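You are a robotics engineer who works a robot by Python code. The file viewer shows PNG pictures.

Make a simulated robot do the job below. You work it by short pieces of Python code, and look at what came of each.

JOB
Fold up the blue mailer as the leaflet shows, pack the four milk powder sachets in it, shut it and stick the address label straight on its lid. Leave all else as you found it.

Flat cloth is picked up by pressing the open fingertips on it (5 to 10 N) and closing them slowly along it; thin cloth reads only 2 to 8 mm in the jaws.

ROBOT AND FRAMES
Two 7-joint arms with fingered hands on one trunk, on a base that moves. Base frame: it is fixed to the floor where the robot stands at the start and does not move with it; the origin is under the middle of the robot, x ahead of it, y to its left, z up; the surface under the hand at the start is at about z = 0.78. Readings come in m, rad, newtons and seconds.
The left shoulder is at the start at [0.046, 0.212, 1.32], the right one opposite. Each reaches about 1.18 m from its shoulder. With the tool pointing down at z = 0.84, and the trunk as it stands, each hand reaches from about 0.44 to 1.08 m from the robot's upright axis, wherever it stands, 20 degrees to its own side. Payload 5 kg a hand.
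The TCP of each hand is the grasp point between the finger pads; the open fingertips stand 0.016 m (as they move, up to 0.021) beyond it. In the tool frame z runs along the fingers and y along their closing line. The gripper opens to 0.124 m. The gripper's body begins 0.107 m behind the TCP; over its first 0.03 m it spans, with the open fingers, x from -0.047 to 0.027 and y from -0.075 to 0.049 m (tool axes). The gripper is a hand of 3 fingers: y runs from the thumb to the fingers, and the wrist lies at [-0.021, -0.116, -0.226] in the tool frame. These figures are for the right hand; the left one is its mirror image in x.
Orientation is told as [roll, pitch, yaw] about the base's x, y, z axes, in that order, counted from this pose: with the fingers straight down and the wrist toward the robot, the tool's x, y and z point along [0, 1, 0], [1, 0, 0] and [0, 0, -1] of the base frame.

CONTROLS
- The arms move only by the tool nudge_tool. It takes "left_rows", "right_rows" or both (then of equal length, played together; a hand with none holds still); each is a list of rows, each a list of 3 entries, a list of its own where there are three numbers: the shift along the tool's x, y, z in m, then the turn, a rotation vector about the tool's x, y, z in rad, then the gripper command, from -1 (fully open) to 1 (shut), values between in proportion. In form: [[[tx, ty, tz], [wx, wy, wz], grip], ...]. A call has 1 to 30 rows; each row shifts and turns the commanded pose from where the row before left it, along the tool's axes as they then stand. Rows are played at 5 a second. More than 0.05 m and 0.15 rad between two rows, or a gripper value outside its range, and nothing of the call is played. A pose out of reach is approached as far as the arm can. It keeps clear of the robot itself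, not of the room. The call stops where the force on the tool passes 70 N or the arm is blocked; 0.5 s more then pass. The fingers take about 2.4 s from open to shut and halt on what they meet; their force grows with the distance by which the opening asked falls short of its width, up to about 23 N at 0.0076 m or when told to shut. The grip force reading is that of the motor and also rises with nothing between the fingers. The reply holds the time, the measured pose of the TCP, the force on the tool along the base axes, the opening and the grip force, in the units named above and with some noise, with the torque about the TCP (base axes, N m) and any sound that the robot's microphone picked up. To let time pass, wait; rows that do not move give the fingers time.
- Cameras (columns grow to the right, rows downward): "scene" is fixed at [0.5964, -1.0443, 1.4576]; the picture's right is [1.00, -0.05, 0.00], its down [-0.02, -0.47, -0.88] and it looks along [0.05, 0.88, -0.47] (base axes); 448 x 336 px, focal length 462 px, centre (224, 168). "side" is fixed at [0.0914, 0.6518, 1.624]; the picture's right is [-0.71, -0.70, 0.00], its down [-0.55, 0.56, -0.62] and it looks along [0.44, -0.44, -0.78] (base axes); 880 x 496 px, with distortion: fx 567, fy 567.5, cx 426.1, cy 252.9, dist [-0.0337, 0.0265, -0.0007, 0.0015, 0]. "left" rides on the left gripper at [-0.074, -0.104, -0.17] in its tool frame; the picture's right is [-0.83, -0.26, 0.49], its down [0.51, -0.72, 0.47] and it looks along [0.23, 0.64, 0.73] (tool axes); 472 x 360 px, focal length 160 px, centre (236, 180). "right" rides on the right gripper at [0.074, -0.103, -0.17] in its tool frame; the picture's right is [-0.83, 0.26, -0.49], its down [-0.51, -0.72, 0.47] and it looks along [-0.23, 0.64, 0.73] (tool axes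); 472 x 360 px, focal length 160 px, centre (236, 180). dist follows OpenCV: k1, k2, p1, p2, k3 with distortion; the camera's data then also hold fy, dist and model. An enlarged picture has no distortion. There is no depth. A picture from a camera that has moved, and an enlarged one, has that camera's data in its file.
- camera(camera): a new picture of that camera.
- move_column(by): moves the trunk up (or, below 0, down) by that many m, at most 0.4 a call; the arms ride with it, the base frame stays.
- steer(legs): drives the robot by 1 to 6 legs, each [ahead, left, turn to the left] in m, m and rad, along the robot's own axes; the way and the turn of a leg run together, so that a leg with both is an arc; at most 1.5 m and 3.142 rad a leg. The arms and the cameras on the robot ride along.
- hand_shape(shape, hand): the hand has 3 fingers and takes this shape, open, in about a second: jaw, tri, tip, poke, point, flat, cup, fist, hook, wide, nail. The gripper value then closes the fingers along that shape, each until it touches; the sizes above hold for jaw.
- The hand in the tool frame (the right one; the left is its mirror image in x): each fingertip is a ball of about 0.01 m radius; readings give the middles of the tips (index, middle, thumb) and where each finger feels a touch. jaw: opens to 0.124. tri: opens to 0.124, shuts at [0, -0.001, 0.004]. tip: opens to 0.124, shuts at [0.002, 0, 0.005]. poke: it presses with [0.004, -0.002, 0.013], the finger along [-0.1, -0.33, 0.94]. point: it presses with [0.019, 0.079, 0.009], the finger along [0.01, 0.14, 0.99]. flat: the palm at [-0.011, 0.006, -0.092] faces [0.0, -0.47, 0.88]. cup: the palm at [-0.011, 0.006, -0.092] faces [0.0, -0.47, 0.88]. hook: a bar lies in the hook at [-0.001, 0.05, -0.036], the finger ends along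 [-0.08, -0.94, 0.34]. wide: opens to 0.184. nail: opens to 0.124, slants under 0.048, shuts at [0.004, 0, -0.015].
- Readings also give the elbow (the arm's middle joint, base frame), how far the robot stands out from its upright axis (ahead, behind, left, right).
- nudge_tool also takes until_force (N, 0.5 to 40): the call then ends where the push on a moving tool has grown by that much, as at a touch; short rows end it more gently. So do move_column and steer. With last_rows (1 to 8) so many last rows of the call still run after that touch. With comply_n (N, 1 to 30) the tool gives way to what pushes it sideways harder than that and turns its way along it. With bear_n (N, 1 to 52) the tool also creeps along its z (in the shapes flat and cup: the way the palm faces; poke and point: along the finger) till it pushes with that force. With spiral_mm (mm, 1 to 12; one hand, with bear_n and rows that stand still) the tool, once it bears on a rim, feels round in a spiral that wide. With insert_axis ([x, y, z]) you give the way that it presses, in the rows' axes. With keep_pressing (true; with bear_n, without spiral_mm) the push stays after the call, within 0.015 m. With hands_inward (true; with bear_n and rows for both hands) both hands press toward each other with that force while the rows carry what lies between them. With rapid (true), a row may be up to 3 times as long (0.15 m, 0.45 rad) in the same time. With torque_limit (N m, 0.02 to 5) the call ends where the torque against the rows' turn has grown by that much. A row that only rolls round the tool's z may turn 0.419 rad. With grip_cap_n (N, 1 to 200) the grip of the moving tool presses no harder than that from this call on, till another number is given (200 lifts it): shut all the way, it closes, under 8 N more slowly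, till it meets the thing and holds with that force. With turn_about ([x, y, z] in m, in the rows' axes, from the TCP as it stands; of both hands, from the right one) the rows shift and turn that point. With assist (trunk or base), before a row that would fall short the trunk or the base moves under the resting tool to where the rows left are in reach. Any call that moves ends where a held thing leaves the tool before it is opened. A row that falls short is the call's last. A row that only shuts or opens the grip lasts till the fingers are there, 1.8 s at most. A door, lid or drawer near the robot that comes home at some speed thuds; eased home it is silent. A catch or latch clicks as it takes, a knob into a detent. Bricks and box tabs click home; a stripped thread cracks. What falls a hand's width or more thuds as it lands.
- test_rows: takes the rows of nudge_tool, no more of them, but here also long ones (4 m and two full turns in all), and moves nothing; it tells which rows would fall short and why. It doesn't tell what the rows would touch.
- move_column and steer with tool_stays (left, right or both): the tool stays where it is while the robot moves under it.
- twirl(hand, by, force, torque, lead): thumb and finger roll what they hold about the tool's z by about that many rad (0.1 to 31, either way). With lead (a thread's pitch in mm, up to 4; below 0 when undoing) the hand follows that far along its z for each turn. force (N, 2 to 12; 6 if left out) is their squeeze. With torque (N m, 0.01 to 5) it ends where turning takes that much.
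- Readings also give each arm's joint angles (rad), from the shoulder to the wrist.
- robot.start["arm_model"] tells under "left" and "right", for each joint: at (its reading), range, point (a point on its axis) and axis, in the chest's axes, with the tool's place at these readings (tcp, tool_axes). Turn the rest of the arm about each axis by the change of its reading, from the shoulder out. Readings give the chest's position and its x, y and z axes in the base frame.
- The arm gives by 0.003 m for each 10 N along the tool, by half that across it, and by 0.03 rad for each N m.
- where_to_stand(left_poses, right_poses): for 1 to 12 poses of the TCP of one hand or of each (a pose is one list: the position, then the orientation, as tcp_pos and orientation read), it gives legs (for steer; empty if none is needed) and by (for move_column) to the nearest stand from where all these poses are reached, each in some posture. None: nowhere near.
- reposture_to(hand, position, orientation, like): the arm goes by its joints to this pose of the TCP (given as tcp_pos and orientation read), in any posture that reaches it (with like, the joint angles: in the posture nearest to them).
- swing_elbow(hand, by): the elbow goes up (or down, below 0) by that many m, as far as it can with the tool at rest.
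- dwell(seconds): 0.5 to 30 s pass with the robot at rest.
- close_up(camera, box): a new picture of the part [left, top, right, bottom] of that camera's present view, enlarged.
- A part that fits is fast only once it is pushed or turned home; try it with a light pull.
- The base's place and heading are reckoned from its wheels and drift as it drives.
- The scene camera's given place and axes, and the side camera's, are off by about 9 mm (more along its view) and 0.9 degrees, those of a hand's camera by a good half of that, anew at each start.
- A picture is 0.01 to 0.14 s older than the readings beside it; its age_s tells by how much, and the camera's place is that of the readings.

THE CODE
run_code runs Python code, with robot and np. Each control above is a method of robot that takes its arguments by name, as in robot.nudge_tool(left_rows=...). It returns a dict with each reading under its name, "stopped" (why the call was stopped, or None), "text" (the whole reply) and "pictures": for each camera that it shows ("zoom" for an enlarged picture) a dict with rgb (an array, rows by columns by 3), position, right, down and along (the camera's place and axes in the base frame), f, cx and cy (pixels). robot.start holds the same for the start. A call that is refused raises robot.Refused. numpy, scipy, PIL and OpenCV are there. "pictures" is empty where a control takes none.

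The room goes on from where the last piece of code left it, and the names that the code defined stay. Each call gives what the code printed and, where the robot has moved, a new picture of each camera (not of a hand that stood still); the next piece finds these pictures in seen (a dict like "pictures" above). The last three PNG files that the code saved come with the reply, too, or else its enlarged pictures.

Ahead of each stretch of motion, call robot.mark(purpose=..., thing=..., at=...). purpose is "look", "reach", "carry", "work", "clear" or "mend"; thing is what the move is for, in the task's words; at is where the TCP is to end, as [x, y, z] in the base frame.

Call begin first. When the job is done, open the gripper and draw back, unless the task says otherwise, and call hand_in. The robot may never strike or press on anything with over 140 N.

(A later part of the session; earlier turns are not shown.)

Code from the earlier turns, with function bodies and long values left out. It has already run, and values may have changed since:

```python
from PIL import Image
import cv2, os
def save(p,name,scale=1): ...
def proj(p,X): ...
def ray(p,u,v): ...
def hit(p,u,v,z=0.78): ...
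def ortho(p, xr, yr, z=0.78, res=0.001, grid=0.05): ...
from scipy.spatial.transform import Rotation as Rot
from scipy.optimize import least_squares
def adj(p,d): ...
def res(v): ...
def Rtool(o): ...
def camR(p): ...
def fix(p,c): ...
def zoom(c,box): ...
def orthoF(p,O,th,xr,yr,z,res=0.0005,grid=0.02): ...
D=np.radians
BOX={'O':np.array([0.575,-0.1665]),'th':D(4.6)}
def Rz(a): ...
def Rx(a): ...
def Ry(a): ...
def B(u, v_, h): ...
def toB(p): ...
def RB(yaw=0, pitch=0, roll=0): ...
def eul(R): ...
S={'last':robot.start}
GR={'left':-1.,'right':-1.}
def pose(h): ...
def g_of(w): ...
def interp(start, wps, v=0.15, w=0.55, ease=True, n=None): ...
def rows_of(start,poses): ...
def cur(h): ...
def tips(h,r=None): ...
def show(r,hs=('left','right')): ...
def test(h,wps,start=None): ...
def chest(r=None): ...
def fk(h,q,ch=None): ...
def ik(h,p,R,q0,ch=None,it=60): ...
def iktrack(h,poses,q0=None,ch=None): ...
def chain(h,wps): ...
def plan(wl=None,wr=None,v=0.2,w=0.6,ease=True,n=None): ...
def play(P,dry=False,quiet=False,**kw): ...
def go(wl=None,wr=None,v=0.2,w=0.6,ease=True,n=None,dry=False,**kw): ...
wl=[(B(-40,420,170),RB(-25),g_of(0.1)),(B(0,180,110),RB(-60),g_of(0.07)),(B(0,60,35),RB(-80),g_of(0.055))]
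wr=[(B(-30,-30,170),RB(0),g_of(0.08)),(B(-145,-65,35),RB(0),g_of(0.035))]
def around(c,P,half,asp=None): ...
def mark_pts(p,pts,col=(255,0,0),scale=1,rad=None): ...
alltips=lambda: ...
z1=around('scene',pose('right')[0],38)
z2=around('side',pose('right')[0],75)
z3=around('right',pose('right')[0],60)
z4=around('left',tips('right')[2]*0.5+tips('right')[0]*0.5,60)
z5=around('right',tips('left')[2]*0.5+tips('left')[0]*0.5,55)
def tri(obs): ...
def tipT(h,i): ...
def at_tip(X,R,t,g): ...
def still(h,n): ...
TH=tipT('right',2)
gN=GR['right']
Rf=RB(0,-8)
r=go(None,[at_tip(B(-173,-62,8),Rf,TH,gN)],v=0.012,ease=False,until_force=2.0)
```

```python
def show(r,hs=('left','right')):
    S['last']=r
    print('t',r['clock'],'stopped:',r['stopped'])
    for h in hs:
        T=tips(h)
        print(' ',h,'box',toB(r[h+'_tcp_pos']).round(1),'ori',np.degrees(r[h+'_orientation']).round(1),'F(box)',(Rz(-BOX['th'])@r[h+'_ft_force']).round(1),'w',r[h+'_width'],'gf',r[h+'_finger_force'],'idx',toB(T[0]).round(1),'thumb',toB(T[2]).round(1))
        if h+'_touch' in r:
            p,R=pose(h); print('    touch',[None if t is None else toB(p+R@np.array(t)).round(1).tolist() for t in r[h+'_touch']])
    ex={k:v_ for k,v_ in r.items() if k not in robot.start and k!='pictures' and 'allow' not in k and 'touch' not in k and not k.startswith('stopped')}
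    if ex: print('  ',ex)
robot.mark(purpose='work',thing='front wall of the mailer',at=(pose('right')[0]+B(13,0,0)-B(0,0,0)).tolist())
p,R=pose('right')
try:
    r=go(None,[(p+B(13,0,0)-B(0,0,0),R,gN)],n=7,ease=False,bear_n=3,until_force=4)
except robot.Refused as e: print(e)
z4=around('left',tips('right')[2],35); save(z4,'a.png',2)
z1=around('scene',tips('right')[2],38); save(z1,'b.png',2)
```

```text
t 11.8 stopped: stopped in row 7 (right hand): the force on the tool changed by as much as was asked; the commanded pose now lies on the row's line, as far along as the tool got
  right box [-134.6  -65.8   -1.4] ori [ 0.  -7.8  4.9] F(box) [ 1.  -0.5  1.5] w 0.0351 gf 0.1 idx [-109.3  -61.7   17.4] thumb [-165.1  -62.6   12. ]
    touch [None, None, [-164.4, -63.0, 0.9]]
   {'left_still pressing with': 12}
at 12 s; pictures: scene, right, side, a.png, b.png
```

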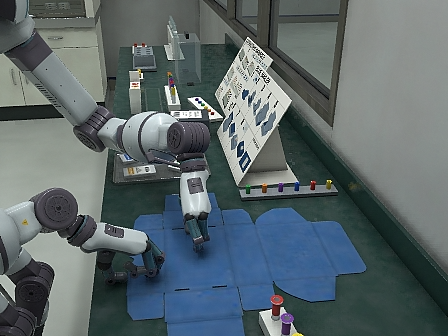

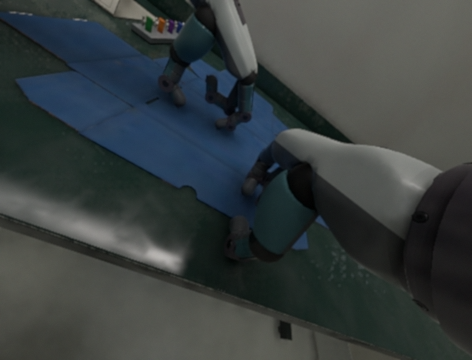

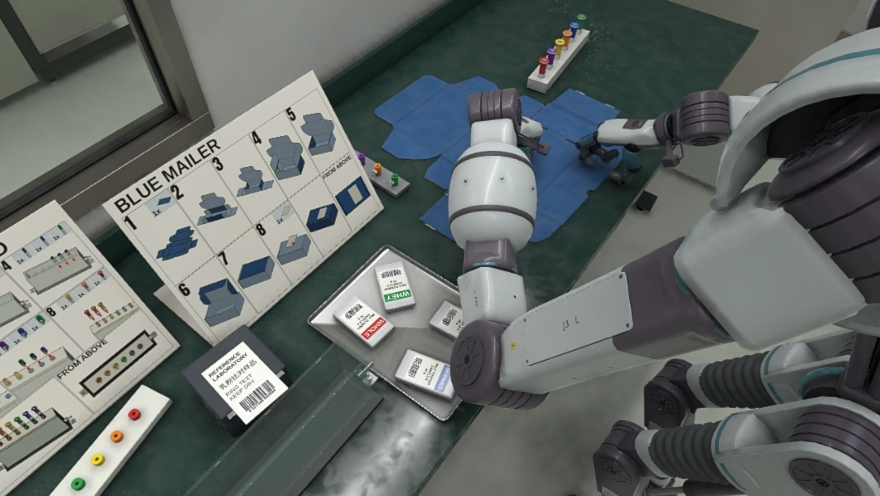

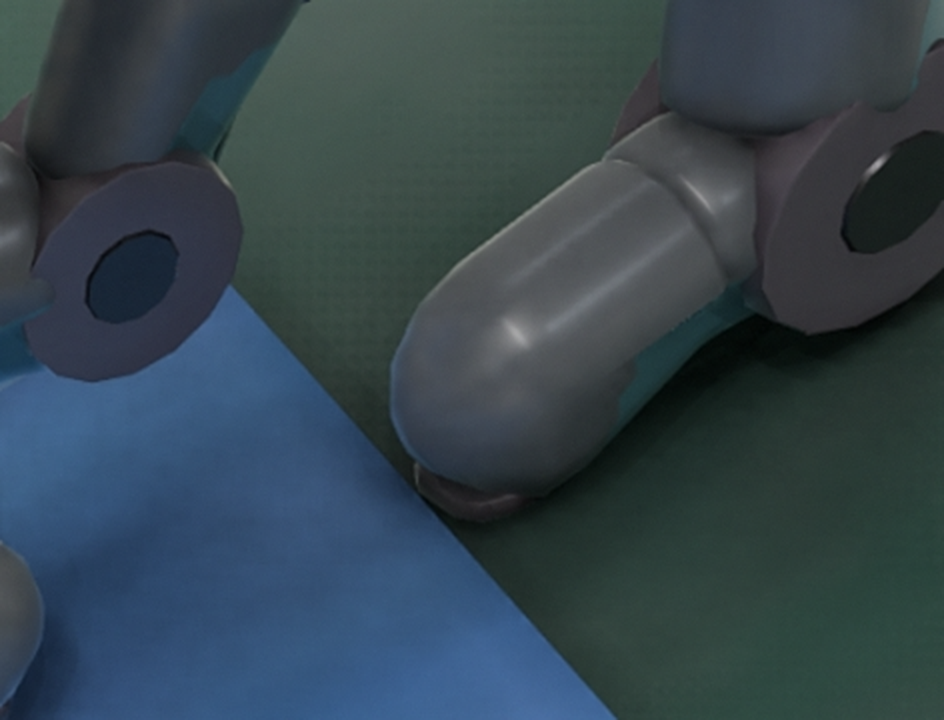

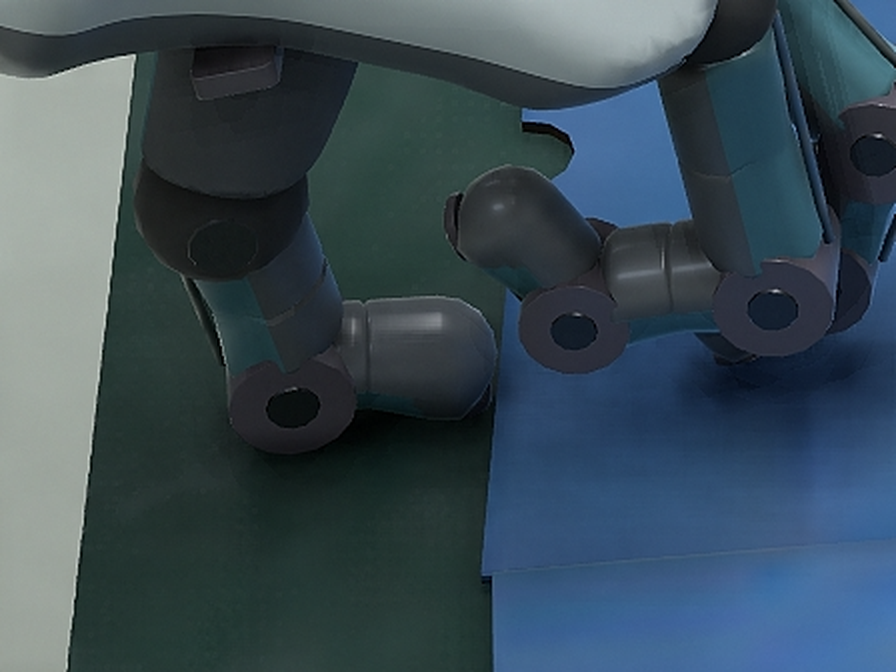

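```python
def dB(u,v_,h): return B(u,v_,h)-B(0,0,0)
p,R=pose('right')
r=go(None,[(p+dB(5,0,0),R,gN)],n=4,ease=False,bear_n=3)
z4=around('left',tips('right')[2],35); save(z4,'a.png',2)
z1=around('scene',tips('right')[2],38); save(z1,'b.png',2)
show(r)
```

```text
t 12.9 stopped: None
  right box [-131.3  -65.    -0.3] ori [ 0.1 -7.8  4.8] F(box) [-2.9 -1.   4.1] w 0.0353 gf 0.2 idx [-106.   -60.9   18.5] thumb [-162.5  -62.    11.1]
    touch [None, None, [-159.3, -65.3, 0.3]]
   {'left_still pressing with': 12}
t 12.9 stopped: None
  left box [-0.3 54.2  4.7] ori [  0.2  -0.3 -75.6] F(box) [-3.   1.3 11.8] w 0.0548 gf 0.0 idx [ 4.6 15.4 13.8] thumb [-6.5 91.6 14.6]
    touch [[0.5, 16.3, 2.3], None, [-0.8, 86.9, 2.4]]
  right box [-131.3  -65.    -0.3] ori [ 0.1 -7.8  4.8] F(box) [-2.9 -1.   4.1] w 0.0353 gf 0.2 idx [-106.   -60.9   18.5] thumb [-162.5  -62.    11.1]
    touch [None, None, [-159.3, -65.3, 0.3]]
   {'left_still pressing with': 12}
at 13 s; pictures: scene, side, a.png, b.png
```

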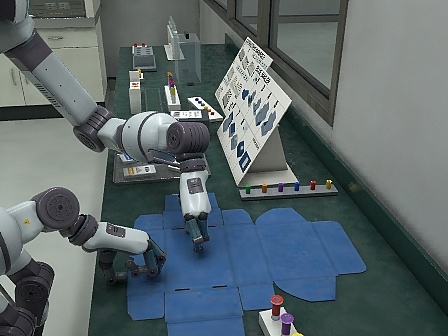

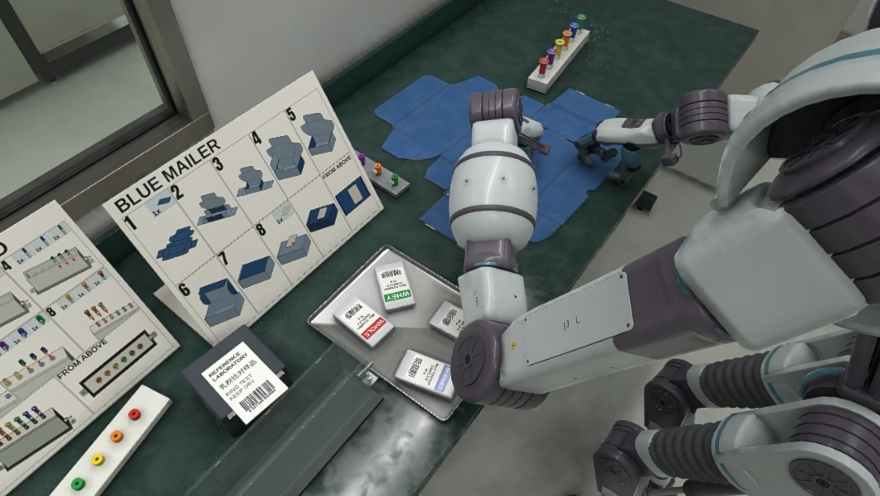

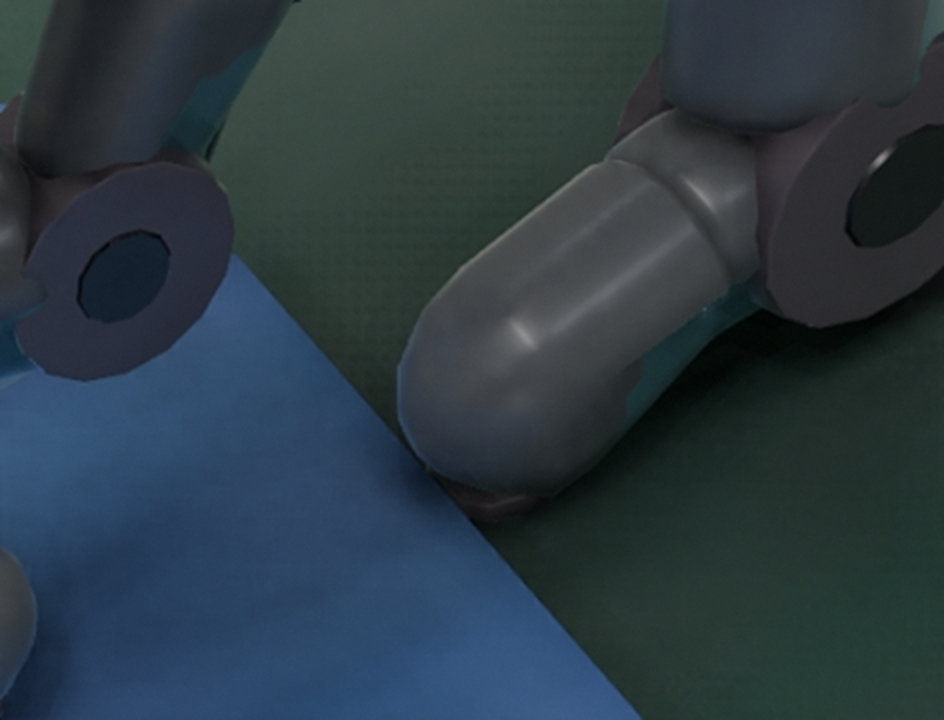

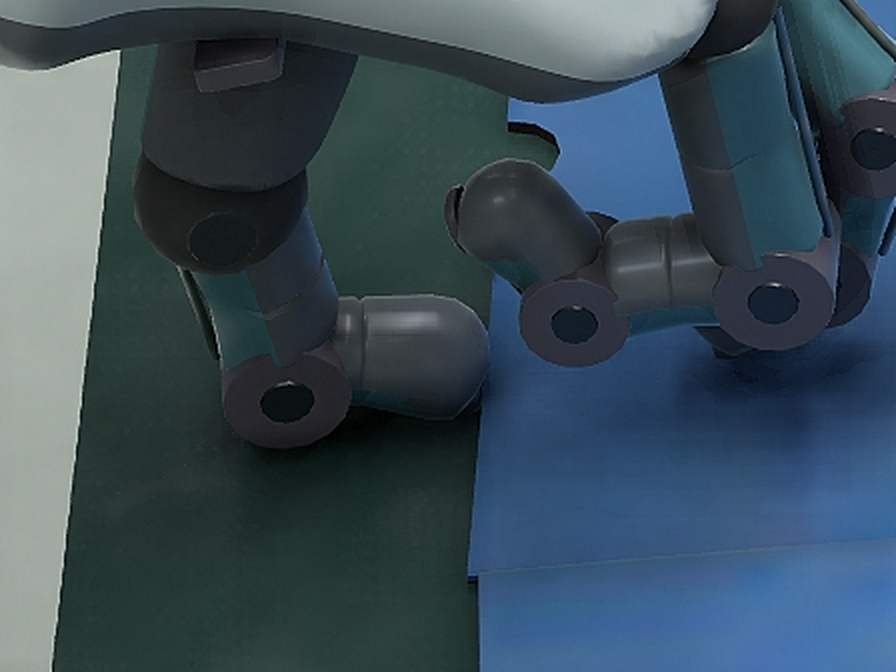

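```python
p0,R0f=pose('right'); T0=toB(p0+R0f@TH); print(T0)
wps=[]
for a in (4,9,14,18):
    X=T0+np.array([80*(1-np.cos(D(a)))+1.5,0,80*np.sin(D(a))])
    wps.append(at_tip(B(*X),RB(0,-8+a*0.5),TH,gN))
robot.mark(purpose='work',thing='front wall of the mailer',at=wps[-1][0].tolist())
r=go(None,wps,n=6,ease=False)
z4=around('left',tips('right')[2],50); save(z4,'a.png',2)
z1=around('scene',tips('right')[2],45); save(z1,'b.png',2)
```

```text
[-162.53961435  -61.10974381   12.9978758 ]
t 15.2 stopped: None
  right box [-125.5  -65.8   16.4] ori [0.  1.1 4.8] F(box) [-0.4 -0.3 -0.2] w 0.0354 gf 0.0 idx [-97.5 -61.8  31.1] thumb [-154.4  -62.5   33.8]
   {'left_still pressing with': 12}
at 15 s; pictures: scene, right, side, a.png, b.png
```

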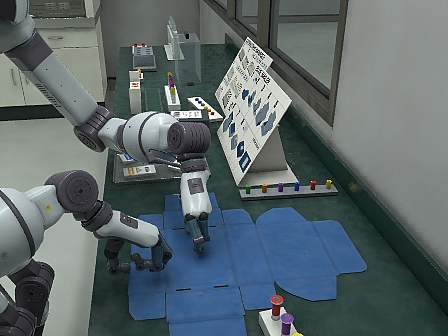

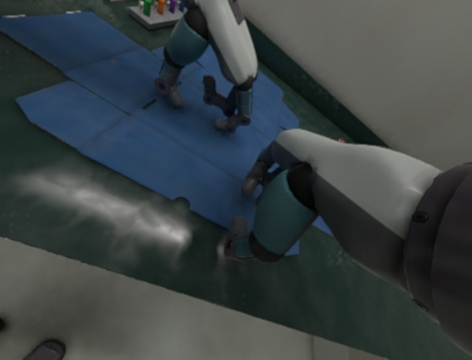

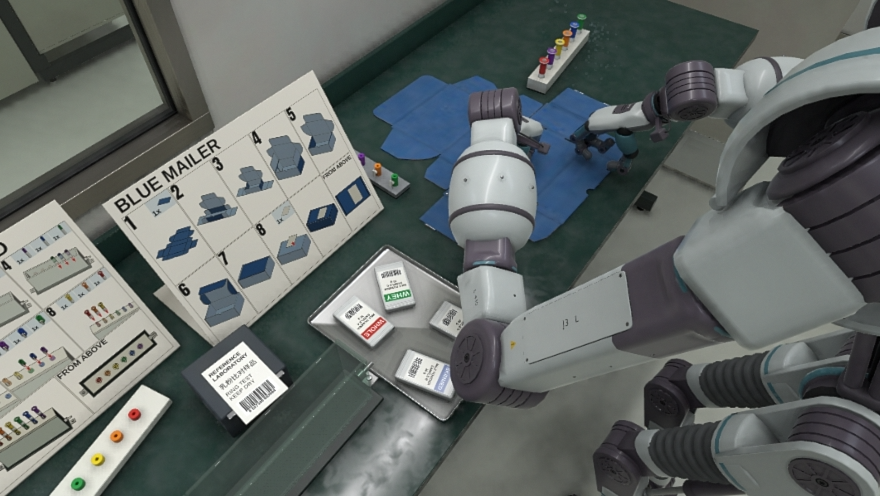

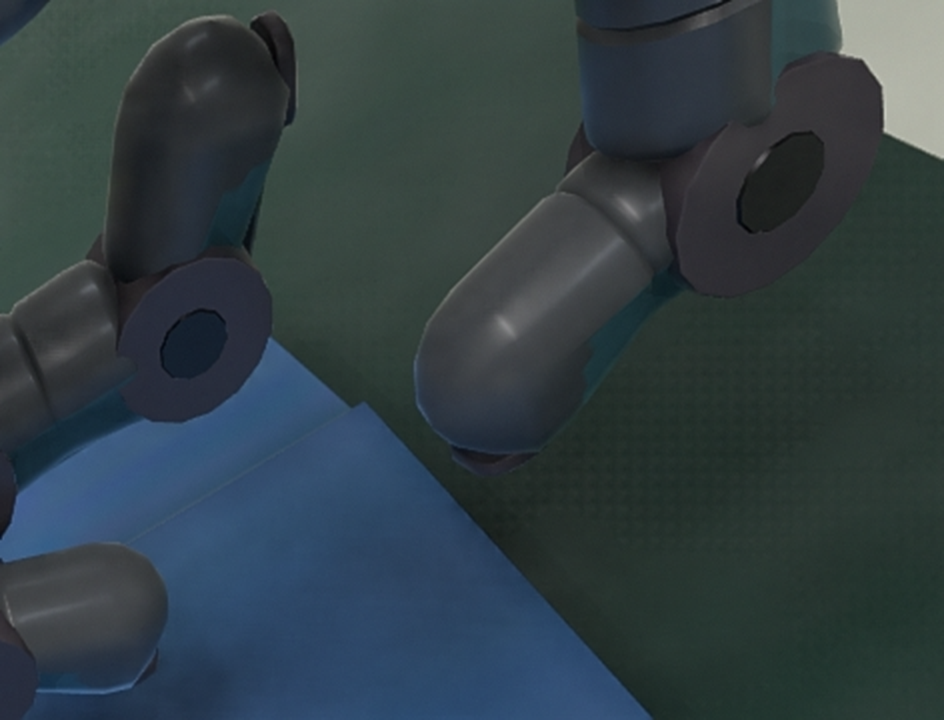

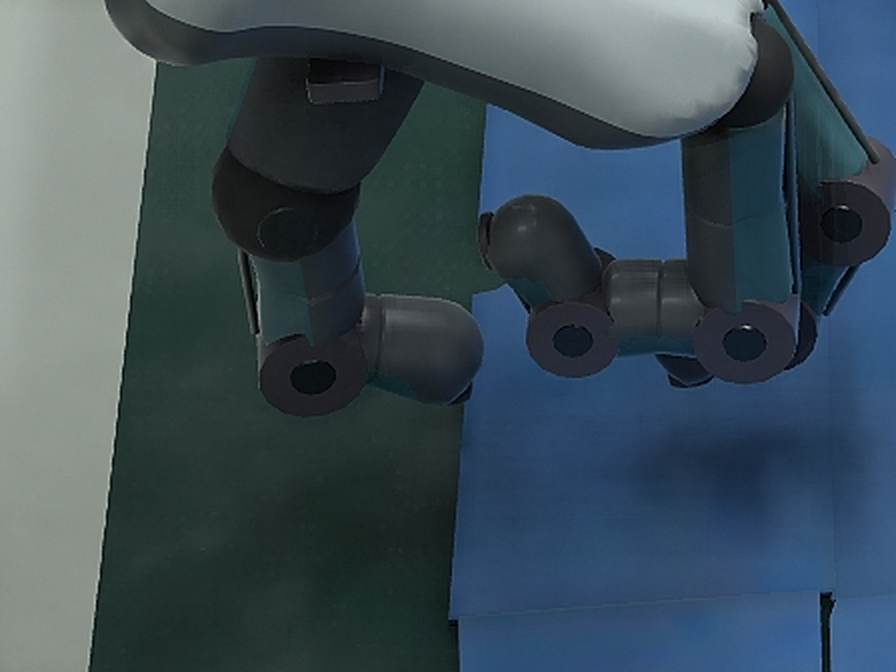

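```python
ANG=dict(f=0,b=0,lid=0,tuck=0,dL=0,dR=0,efL=0,efR=0,ebL=0,ebR=0,sL=0,sR=0,s1L=0,s1R=0,s2L=0,s2R=0)
HH=2.0
def hinge(p,ax,a):
    R=Rot.from_rotvec(np.array(ax,float)*D(a)).as_matrix(); p=np.array(p,float); T=np.eye(4); T[:3,:3]=R; T[:3,3]=p-R@p; return T
def frames(A):
    T={'floor':np.eye(4)}
    T['f']=hinge((-76,0,HH),(0,1,0),A['f']); T['b']=hinge((76,0,HH),(0,-1,0),A['b'])
    T['lid']=T['b']@hinge((157,0,HH),(0,-1,0),A['lid']); T['tuck']=T['lid']@hinge((305,0,HH),(0,-1,0),A['tuck'])
    for n,s_ in(('L',1),('R',-1)):
        T['ef'+n]=T['f']@hinge((0,117*s_,HH),(s_,0,0),A['ef'+n]); T['eb'+n]=T['b']@hinge((0,117*s_,HH),(s_,0,0),A['eb'+n])
        T['d'+n]=T['lid']@hinge((0,109*s_,HH),(s_,0,0),A['d'+n])
        T['s'+n]=hinge((0,120*s_,HH),(s_,0,0),A['s'+n]); T['s1'+n]=T['s'+n]@hinge((0,201.5*s_,HH),(s_,0,0),A['s1'+n]); T['s2'+n]=T['s1'+n]@hinge((0,208*s_,HH),(s_,0,0),A['s2'+n])
    return T
POLY={'floor':[(-76,-120),(-76,120),(76,120),(76,-120)],'f':[(-76,-117),(-156,-117),(-156,-10),(-146,0),(-156,10),(-156,117),(-76,117)],'b':[(76,-117),(157,-117),(157,117),(76,117)],
 'lid':[(157,-109),(305,-109),(305,109),(157,109)],'tuck':[(305,-105),(362,-105),(375,-99),(380,-87),(380,87),(375,99),(362,105),(305,105)]}
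for n,s_ in(('L',1),('R',-1)):
    m=lambda L:[(a,b*s_) for a,b in L]
    POLY['ef'+n]=m([(-79,117),(-79,185),(-83,189),(-139,189),(-152,164),(-155,117)]); POLY['eb'+n]=m([(79,117),(79,185),(83,189),(139,189),(152,164),(155,117)])
    POLY['d'+n]=m([(160,109),(164,128),(178,148),(200,167),(223,181),(274,181),(299,109)])
    POLY['s'+n]=m([(-77,120),(-77,201.5),(77,201.5),(77,120)]); POLY['s1'+n]=m([(-73,201.5),(-73,208),(73,208),(73,201.5)]); POLY['s2'+n]=m([(-73,208),(-71,287),(71,287),(73,208)])
def pt(name,u,v_,h=3.3,A=None):
    return (frames({**ANG,**(A or {})})[name]@np.array([u,v_,h,1.]))[:3]
def overlay(p,A=None,scale=1,only=None,col=(255,255,0),h=3.3):
    T=frames({**ANG,**(A or {})})
    im=np.array(Image.fromarray(p['rgb']).resize((int(p['rgb'].shape[1]*scale),int(p['rgb'].shape[0]*scale)),Image.LANCZOS))
    for n,poly in POLY.items():
        if only and n not in only: continue
        X=np.array([B(*(T[n]@np.array([a,b,h,1.]))[:3]) for a,b in poly])
        if ((X-p['position'])@p['along']).min()<0.02: continue
        cv2.polylines(im,[(proj(p,X)*scale*16).astype(np.int32)],True,col,1,cv2.LINE_AA,4)
    return im
z1=zoom('scene',[110,190,290,325]); save(overlay(z1,scale=2.4),'a.png')
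z2=zoom('side',[410,100,660,250]); save(overlay(z2,scale=1.3),'b.png')
z3=zoom('right',[0,10,260,230]); save(overlay(z3,scale=2.2),'c.png')
```

```text
at 15 s; pictures: a.png, b.png, c.png
```

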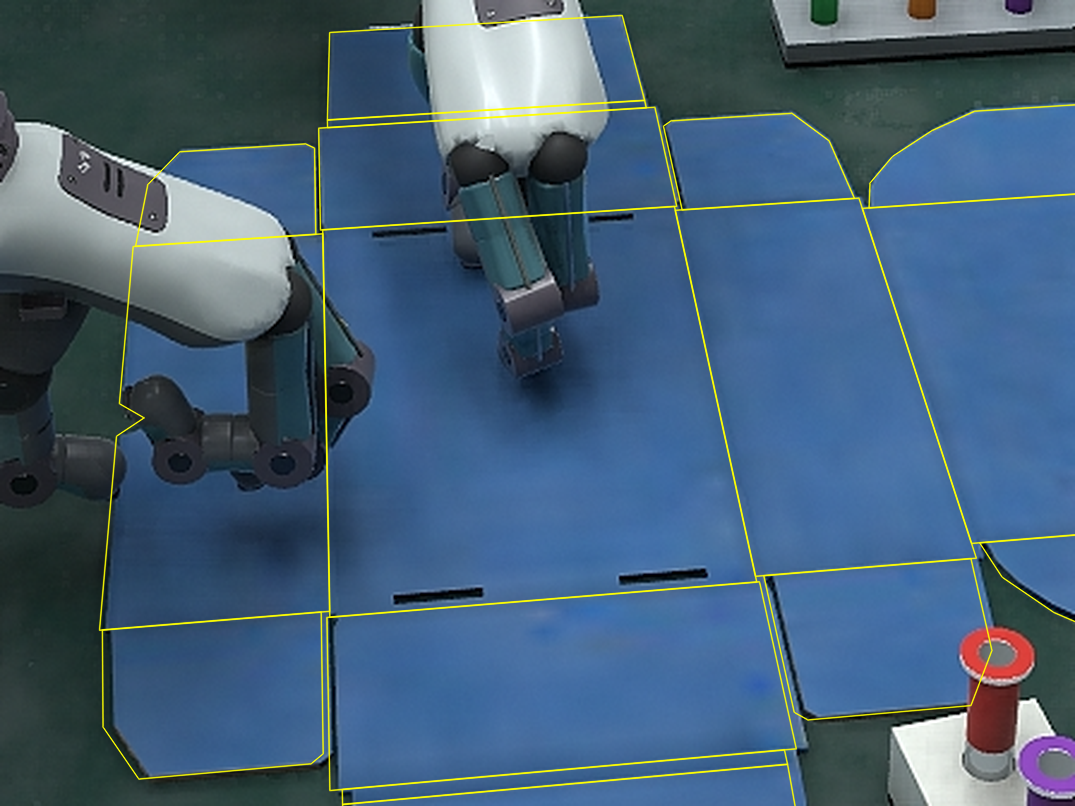

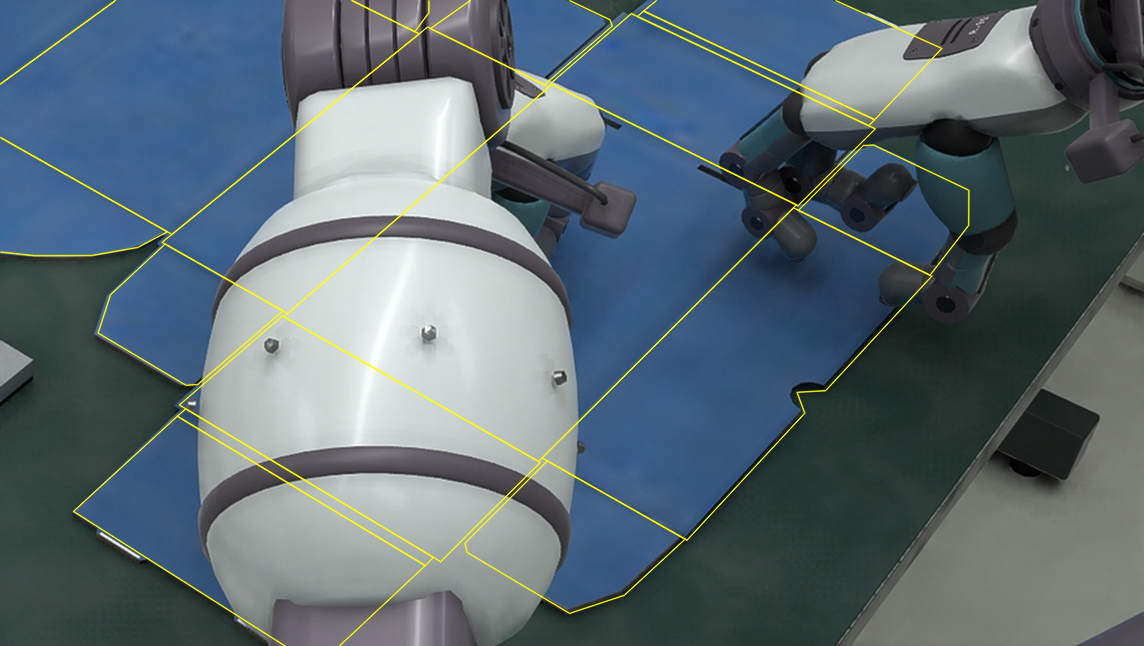

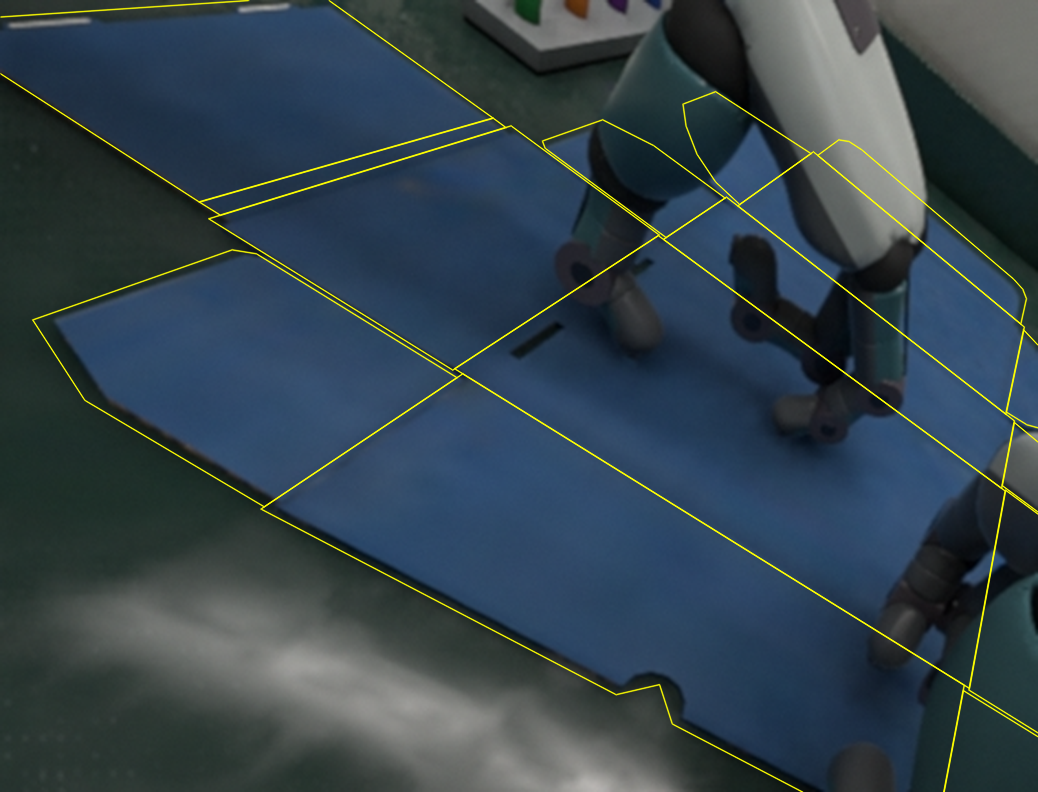

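```python
def fitbox(obs,free=('x','y','th'),apply=True,A0=None):
    # obs: (picture, scale, panel, (u,v,h), (px,py))
    A={**ANG,**(A0 or {})}; O0=BOX['O'].copy(); th0=BOX['th']
    def setp(x):
        d=dict(zip(free,x)); BOX['O']=O0+np.array([d.get('x',0),d.get('y',0)])/1000; BOX['th']=th0+D(d.get('th',0))
        return {k:A[k]+d.get(k,0) for k in A}
    def f(x):
        a=setp(x); T=frames(a); out=[]
        for p,sc_,n,X,uv in obs:
            Xw=B(*(T[n]@np.r_[X,1.])[:3]); out+=list((proj(p,Xw)-np.array(uv)/sc_)*((Xw-p['position'])@p['along'])/p['f']*1000)
        return np.r_[out,x*0.003]
    s=least_squares(f,np.zeros(len(free))); a=setp(s.x)
    print('fit',{k:round(float(a[k] if k in a else x),1) for k,x in zip(free,s.x)},'res mm',s.fun[:-len(free)].round(1),'O',BOX['O'].round(4),'th',round(np.degrees(BOX['th']),2))
    if apply: ANG.update(a)
    else: BOX['O']=O0; BOX['th']=th0
    return a
fitbox([(z1,2.4,'floor',(-40,-114,2),(438,597)),(z1,2.4,'floor',(41,-114,2),(663,577)),(z1,2.4,'floor',(-40,114,2),(409,233)),(z1,2.4,'sR',(77,-201.5,2),(806,747)),(z2,1.3,'f',(-156,117,2),(685,537)),(z2,1.3,'s2L',(71,287,2),(72,512))])
robot.mark(purpose='mend',thing='front wall of the mailer',at=B(-130,-30,5).tolist())
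r=robot.nudge_tool(left_rows=still('left',3),bear_n=22,keep_pressing=True); show(r,('left',))
gN=g_of(0.052); Rf=RB(0,-3)
TH=np.array([0.002,-0.036,-0.010])
r=go(None,[at_tip(B(-170,-40,28),Rf,TH,gN),at_tip(B(-169,-28,19),Rf,TH,gN)],v=0.06)
print(r['right_fingertips'])
```

```text
fit {'x': 1.9, 'y': 0.6, 'th': 0.4} res mm [ 0.3  0.5  0.5  0.7  0.4  0.3 -0.3  0.4 -0.2  1.2 -0.1  0.9] O [ 0.5769 -0.1659] th 4.98
t 16.0 stopped: None
  left box [ 0.6 53.2  5.2] ori [  0.3  -0.5 -75.5] F(box) [ 0.8 -0.1 21.7] w 0.0546 gf 0.1 idx [ 4.9 16.5 14.7] thumb [-7.5 91.  15.4]
    touch [[0.5, 17.6, 3.6], None, [-1.9, 87.5, 2.8]]
   {'left_mean force': [1.26, -0.4, 18.51], 'left_still pressing with': 22, 'right_mean force': [-0.18, -0.41, 0.02]}
t 17.7 stopped: None
  right box [-131.1  -29.6   11.8] ori [ 0.1 -2.8  4.9] F(box) [ 0.4  0.7 -0.4] w 0.0513 gf 0.1 idx [-95.4 -27.6  25.4] thumb [-169.3  -26.1   23.5]
   {'left_still pressing with': 22}
[[0.0021, 0.0363, -0.0119], [-0.0132, -0.0041, -0.0566], [0.0035, -0.0376, -0.0135]]
at 18 s; pictures: scene, right, side
```

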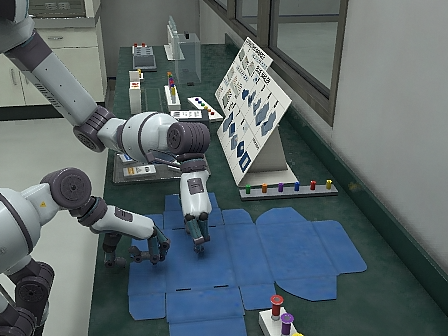

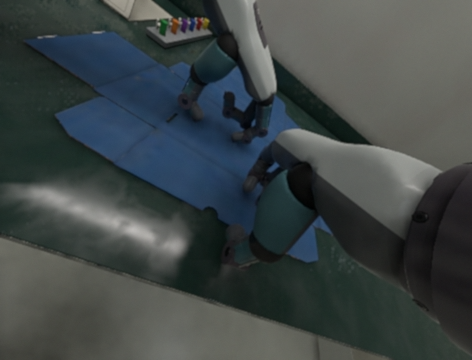

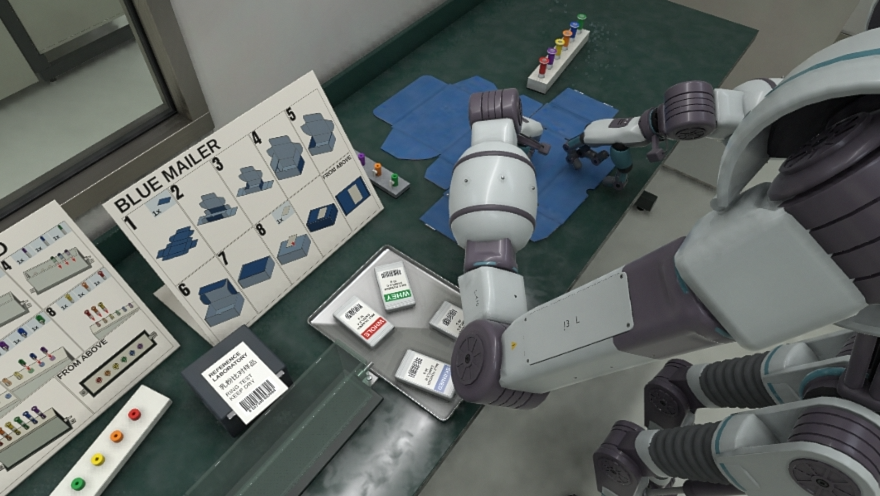

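```python
TH=tipT('right',2); Rf=RB(0,-5)
robot.mark(purpose='reach',thing='front wall of the mailer',at=at_tip(B(-166,-27,12),Rf,TH,gN)[0].tolist())
r=go(None,[at_tip(B(-167,-27,14),Rf,TH,gN)],v=0.03,ease=False)
r=robot.nudge_tool(right_rows=still('right',4),bear_n=3); show(r,('right',))
p,R=pose('right')
r=go(None,[(p+dB(8,0,0),R,gN)],n=6,ease=False,bear_n=3)
z4=around('left',tips('right')[2],35); save(z4,'a.png',2)
z1=around('scene',tips('right')[2],38); save(z1,'b.png',2)
show(r,('left',))
```

```text
t 18.6 stopped: None
  right box [-128.6  -31.     4.2] ori [-0.1 -5.2  5.1] F(box) [ 0.4  0.2 -0.2] w 0.0513 gf 0.1 idx [-95.3 -29.2  19.5] thumb [-167.2  -27.6   14.3]
   {'left_still pressing with': 22}
t 19.5 stopped: None
  right box [-127.8  -30.6    1.4] ori [-0.1 -5.2  5.1] F(box) [-0.1 -0.3  3.1] w 0.0514 gf 0.1 idx [-94.6 -28.7  16.7] thumb [-165.8  -28.3   10.9]
    touch [None, None, [-157.9, -34.3, 0.8]]
   {'left_mean force': [0.15, 0.18, 21.26], 'left_still pressing with': 22, 'right_mean force': [0.06, 0.27, 0.49]}
t 21.0 stopped: None
  right box [-121.6  -31.2    2. ] ori [-0.1 -4.9  5. ] F(box) [-3.1 -1.8  4.1] w 0.0518 gf 0.1 idx [-88.2 -29.3  17.2] thumb [-159.5  -28.7   11.7]
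    touch [None, None, [-153.1, -32.6, 1.4]]
   {'left_still pressing with': 22}
t 21.0 stopped: None
  left box [-0.7 52.3  4.5] ori [  0.3  -1.  -75.2] F(box) [ 1.   0.8 21.1] w 0.055 gf 0.1 idx [ 3.8 15.7 14.3] thumb [-6.5 90.1 14.4]
    touch [[-0.3, 17.3, 2.8], None, [-1.0, 85.5, 2.3]]
   {'left_still pressing with': 22}
at 21 s; pictures: scene, right, side, a.png, b.png
```

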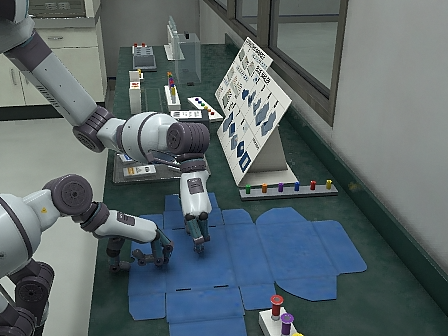

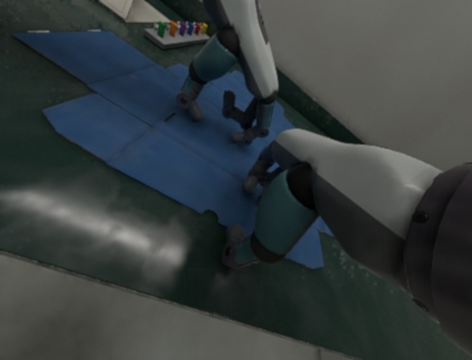

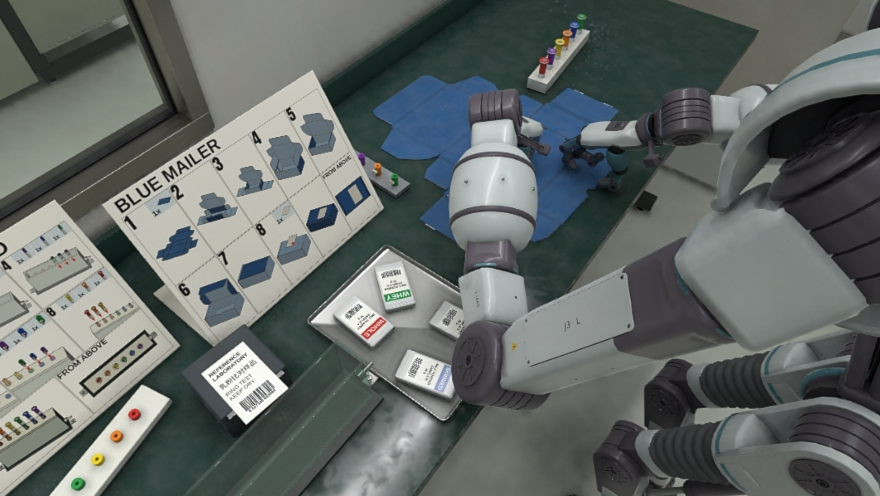

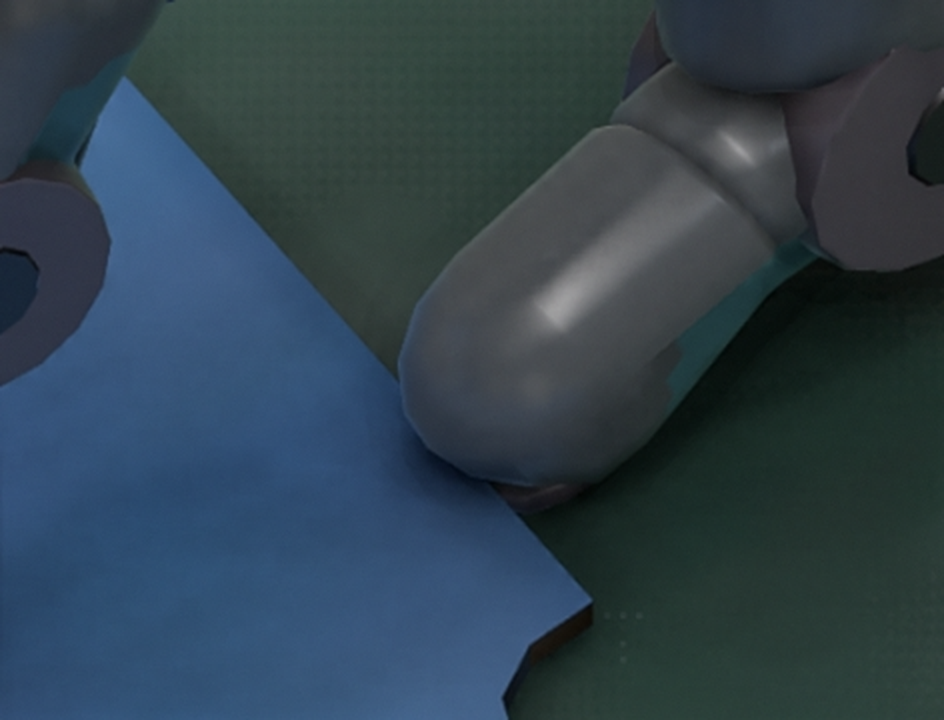

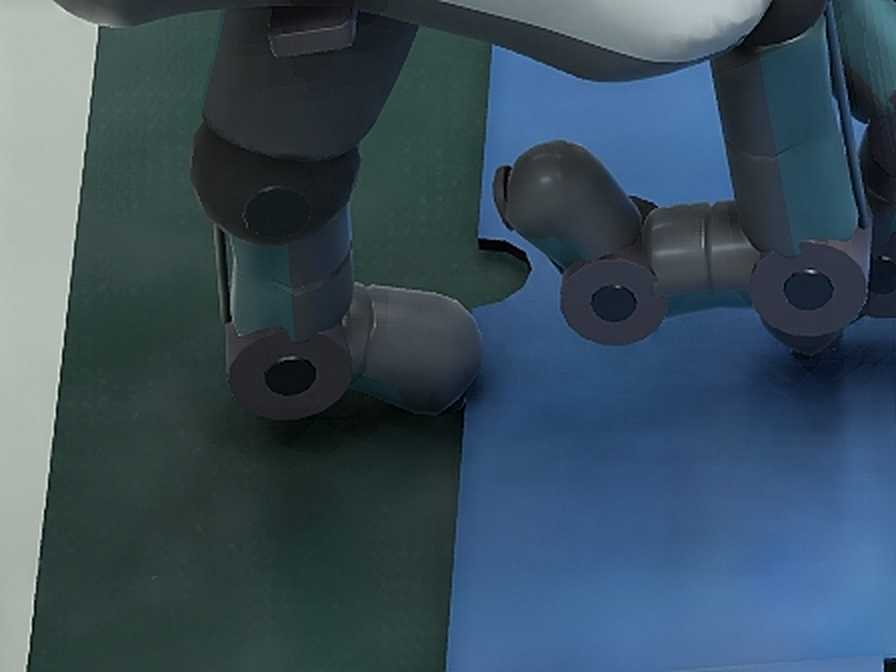

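```python
T0=toB(tips('right')[2]); print(T0)
NAIL=np.array([7.5,0,-10.0])   # nail tip from the ball's middle, box axes
def front_pose(a,dr,v_,pitch=-5):
    r0=-76-(T0[0]+NAIL[0]); rr=r0-dr
    X=np.array([-76-rr*np.cos(D(a)),v_,1.5+rr*np.sin(D(a))])-NAIL
    return at_tip(B(*X),RB(0,pitch),TH,gN)
wps=[front_pose(a,dr,T0[1]) for a,dr in((5,0),(12,0.3),(20,0.6),(30,1.0))]
robot.mark(purpose='work',thing='front wall of the mailer',at=wps[-1][0].tolist())
r=go(None,wps,n=8)
z4=around('left',tips('right')[2],50); save(z4,'a.png',2)
z1=zoom('scene',[90,190,270,325]); save(overlay(z1,{'f':30},scale=2.4),'b.png')
```

```text
[-159.51977831  -28.7466095    11.70981478]
t 23.0 stopped: None
  right box [-111.4  -31.3   37.4] ori [ 0.  -5.2  5.2] F(box) [-6.4 -0.  -1.4] w 0.0519 gf 0.1 idx [-78.2 -29.4  52.8] thumb [-149.5  -29.1   46.9]
    touch [None, None, [-142.5, -31.9, 36.0]]
   {'left_still pressing with': 22}
at 23 s; pictures: scene, right, side, a.png, b.png
```

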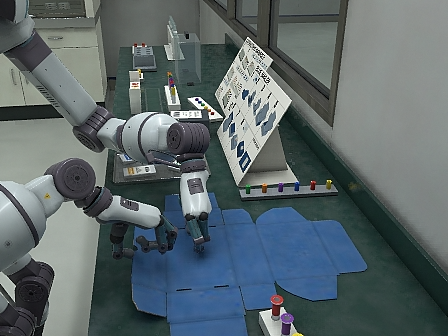

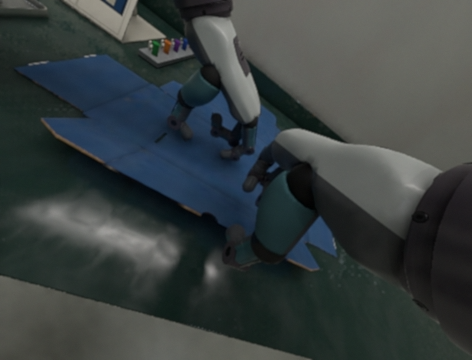

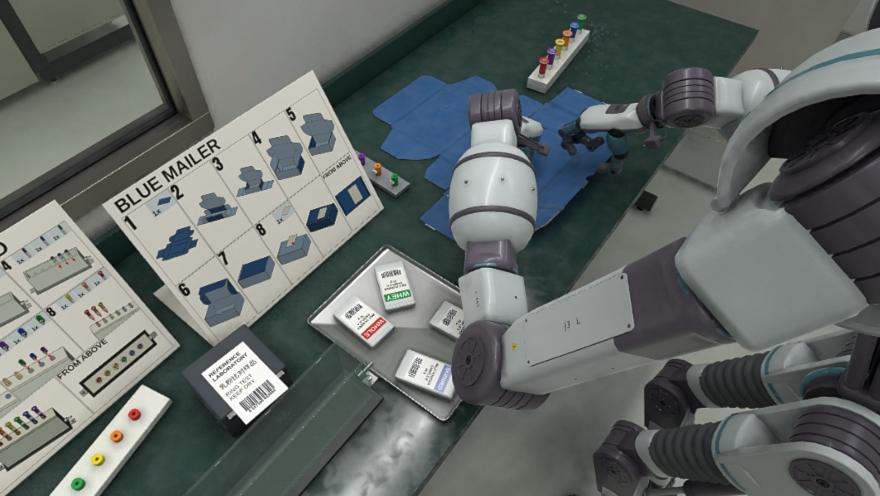

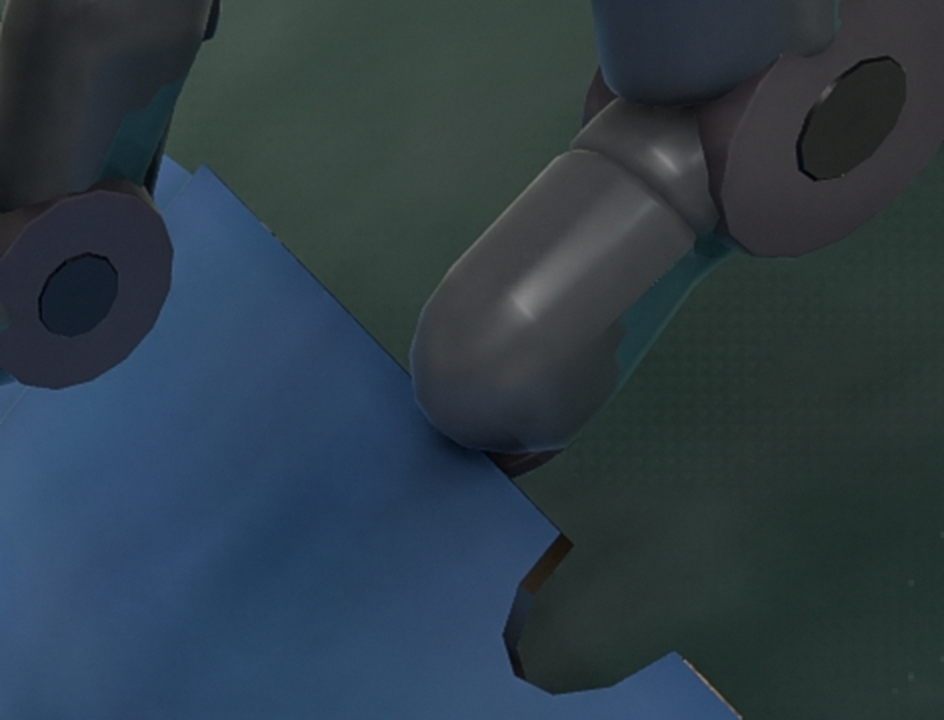

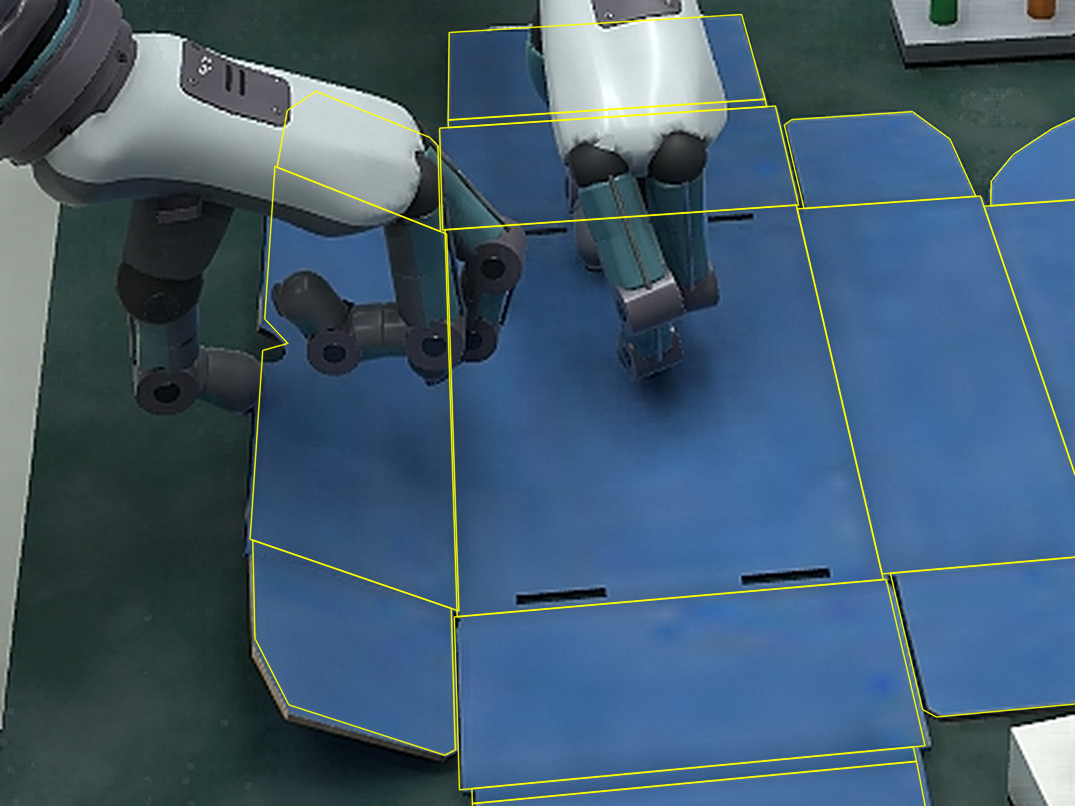

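```python
def moment(h,hp,ax):
    r=S['last']; p,R=pose(h); F=-(Rz(-BOX['th'])@np.array(r[h+'_ft_force'])); t=[x for x in r.get(h+'_touch',[]) if x is not None]
    if not t: return None
    X=toB(p+R@np.mean(t,0)); return round(float(np.cross((X-np.array(hp))/1000,F)@np.array(ax)),3)
wps=[front_pose(a,dr,v_) for a,dr,v_ in((40,1.2,-30),(50,1.4,-35),(60,1.7,-43),(70,2,-51),(80,2.5,-58))]
robot.mark(purpose='work',thing='front wall of the mailer',at=front_pose(115,12,-62)[0].tolist())
r=go(None,wps,n=9); print(moment('right',(-76,0,2),(0,1,0)))
if r.get('right_touch'):
    wps=[front_pose(a,dr,v_) for a,dr,v_ in((90,4,-61),(100,7,-62),(108,10,-62),(115,12,-62))]
    r=go(None,wps,n=7); print(moment('right',(-76,0,2),(0,1,0)))
z1=zoom('scene',[90,170,270,325]); save(overlay(z1,{'f':115},scale=2.4),'b.png')
```

```text
t 25.2 stopped: None
  right box [-56.1 -61.3  76.8] ori [ 0.2 -4.9  5. ] F(box) [-4.8  2.8  6.5] w 0.0514 gf 0.0 idx [-22.8 -59.5  92. ] thumb [-94.1 -59.6  87.6]
    touch [None, None, [-87.2, -59.2, 80.0]]
   {'left_still pressing with': 22}
0.3
t 27.1 stopped: None
  right box [-17.3 -67.1  58.9] ori [ 0.1 -5.   5.1] F(box) [-3.8 -0.7  2.4] w 0.052 gf 0.1 idx [ 16.  -65.3  74.2] thumb [-55.5 -64.4  68.8]
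    touch [None, None, [-49.0, -70.0, 57.2]]
   {'left_still pressing with': 22}
0.273
at 27 s; pictures: scene, right, side, b.png
```

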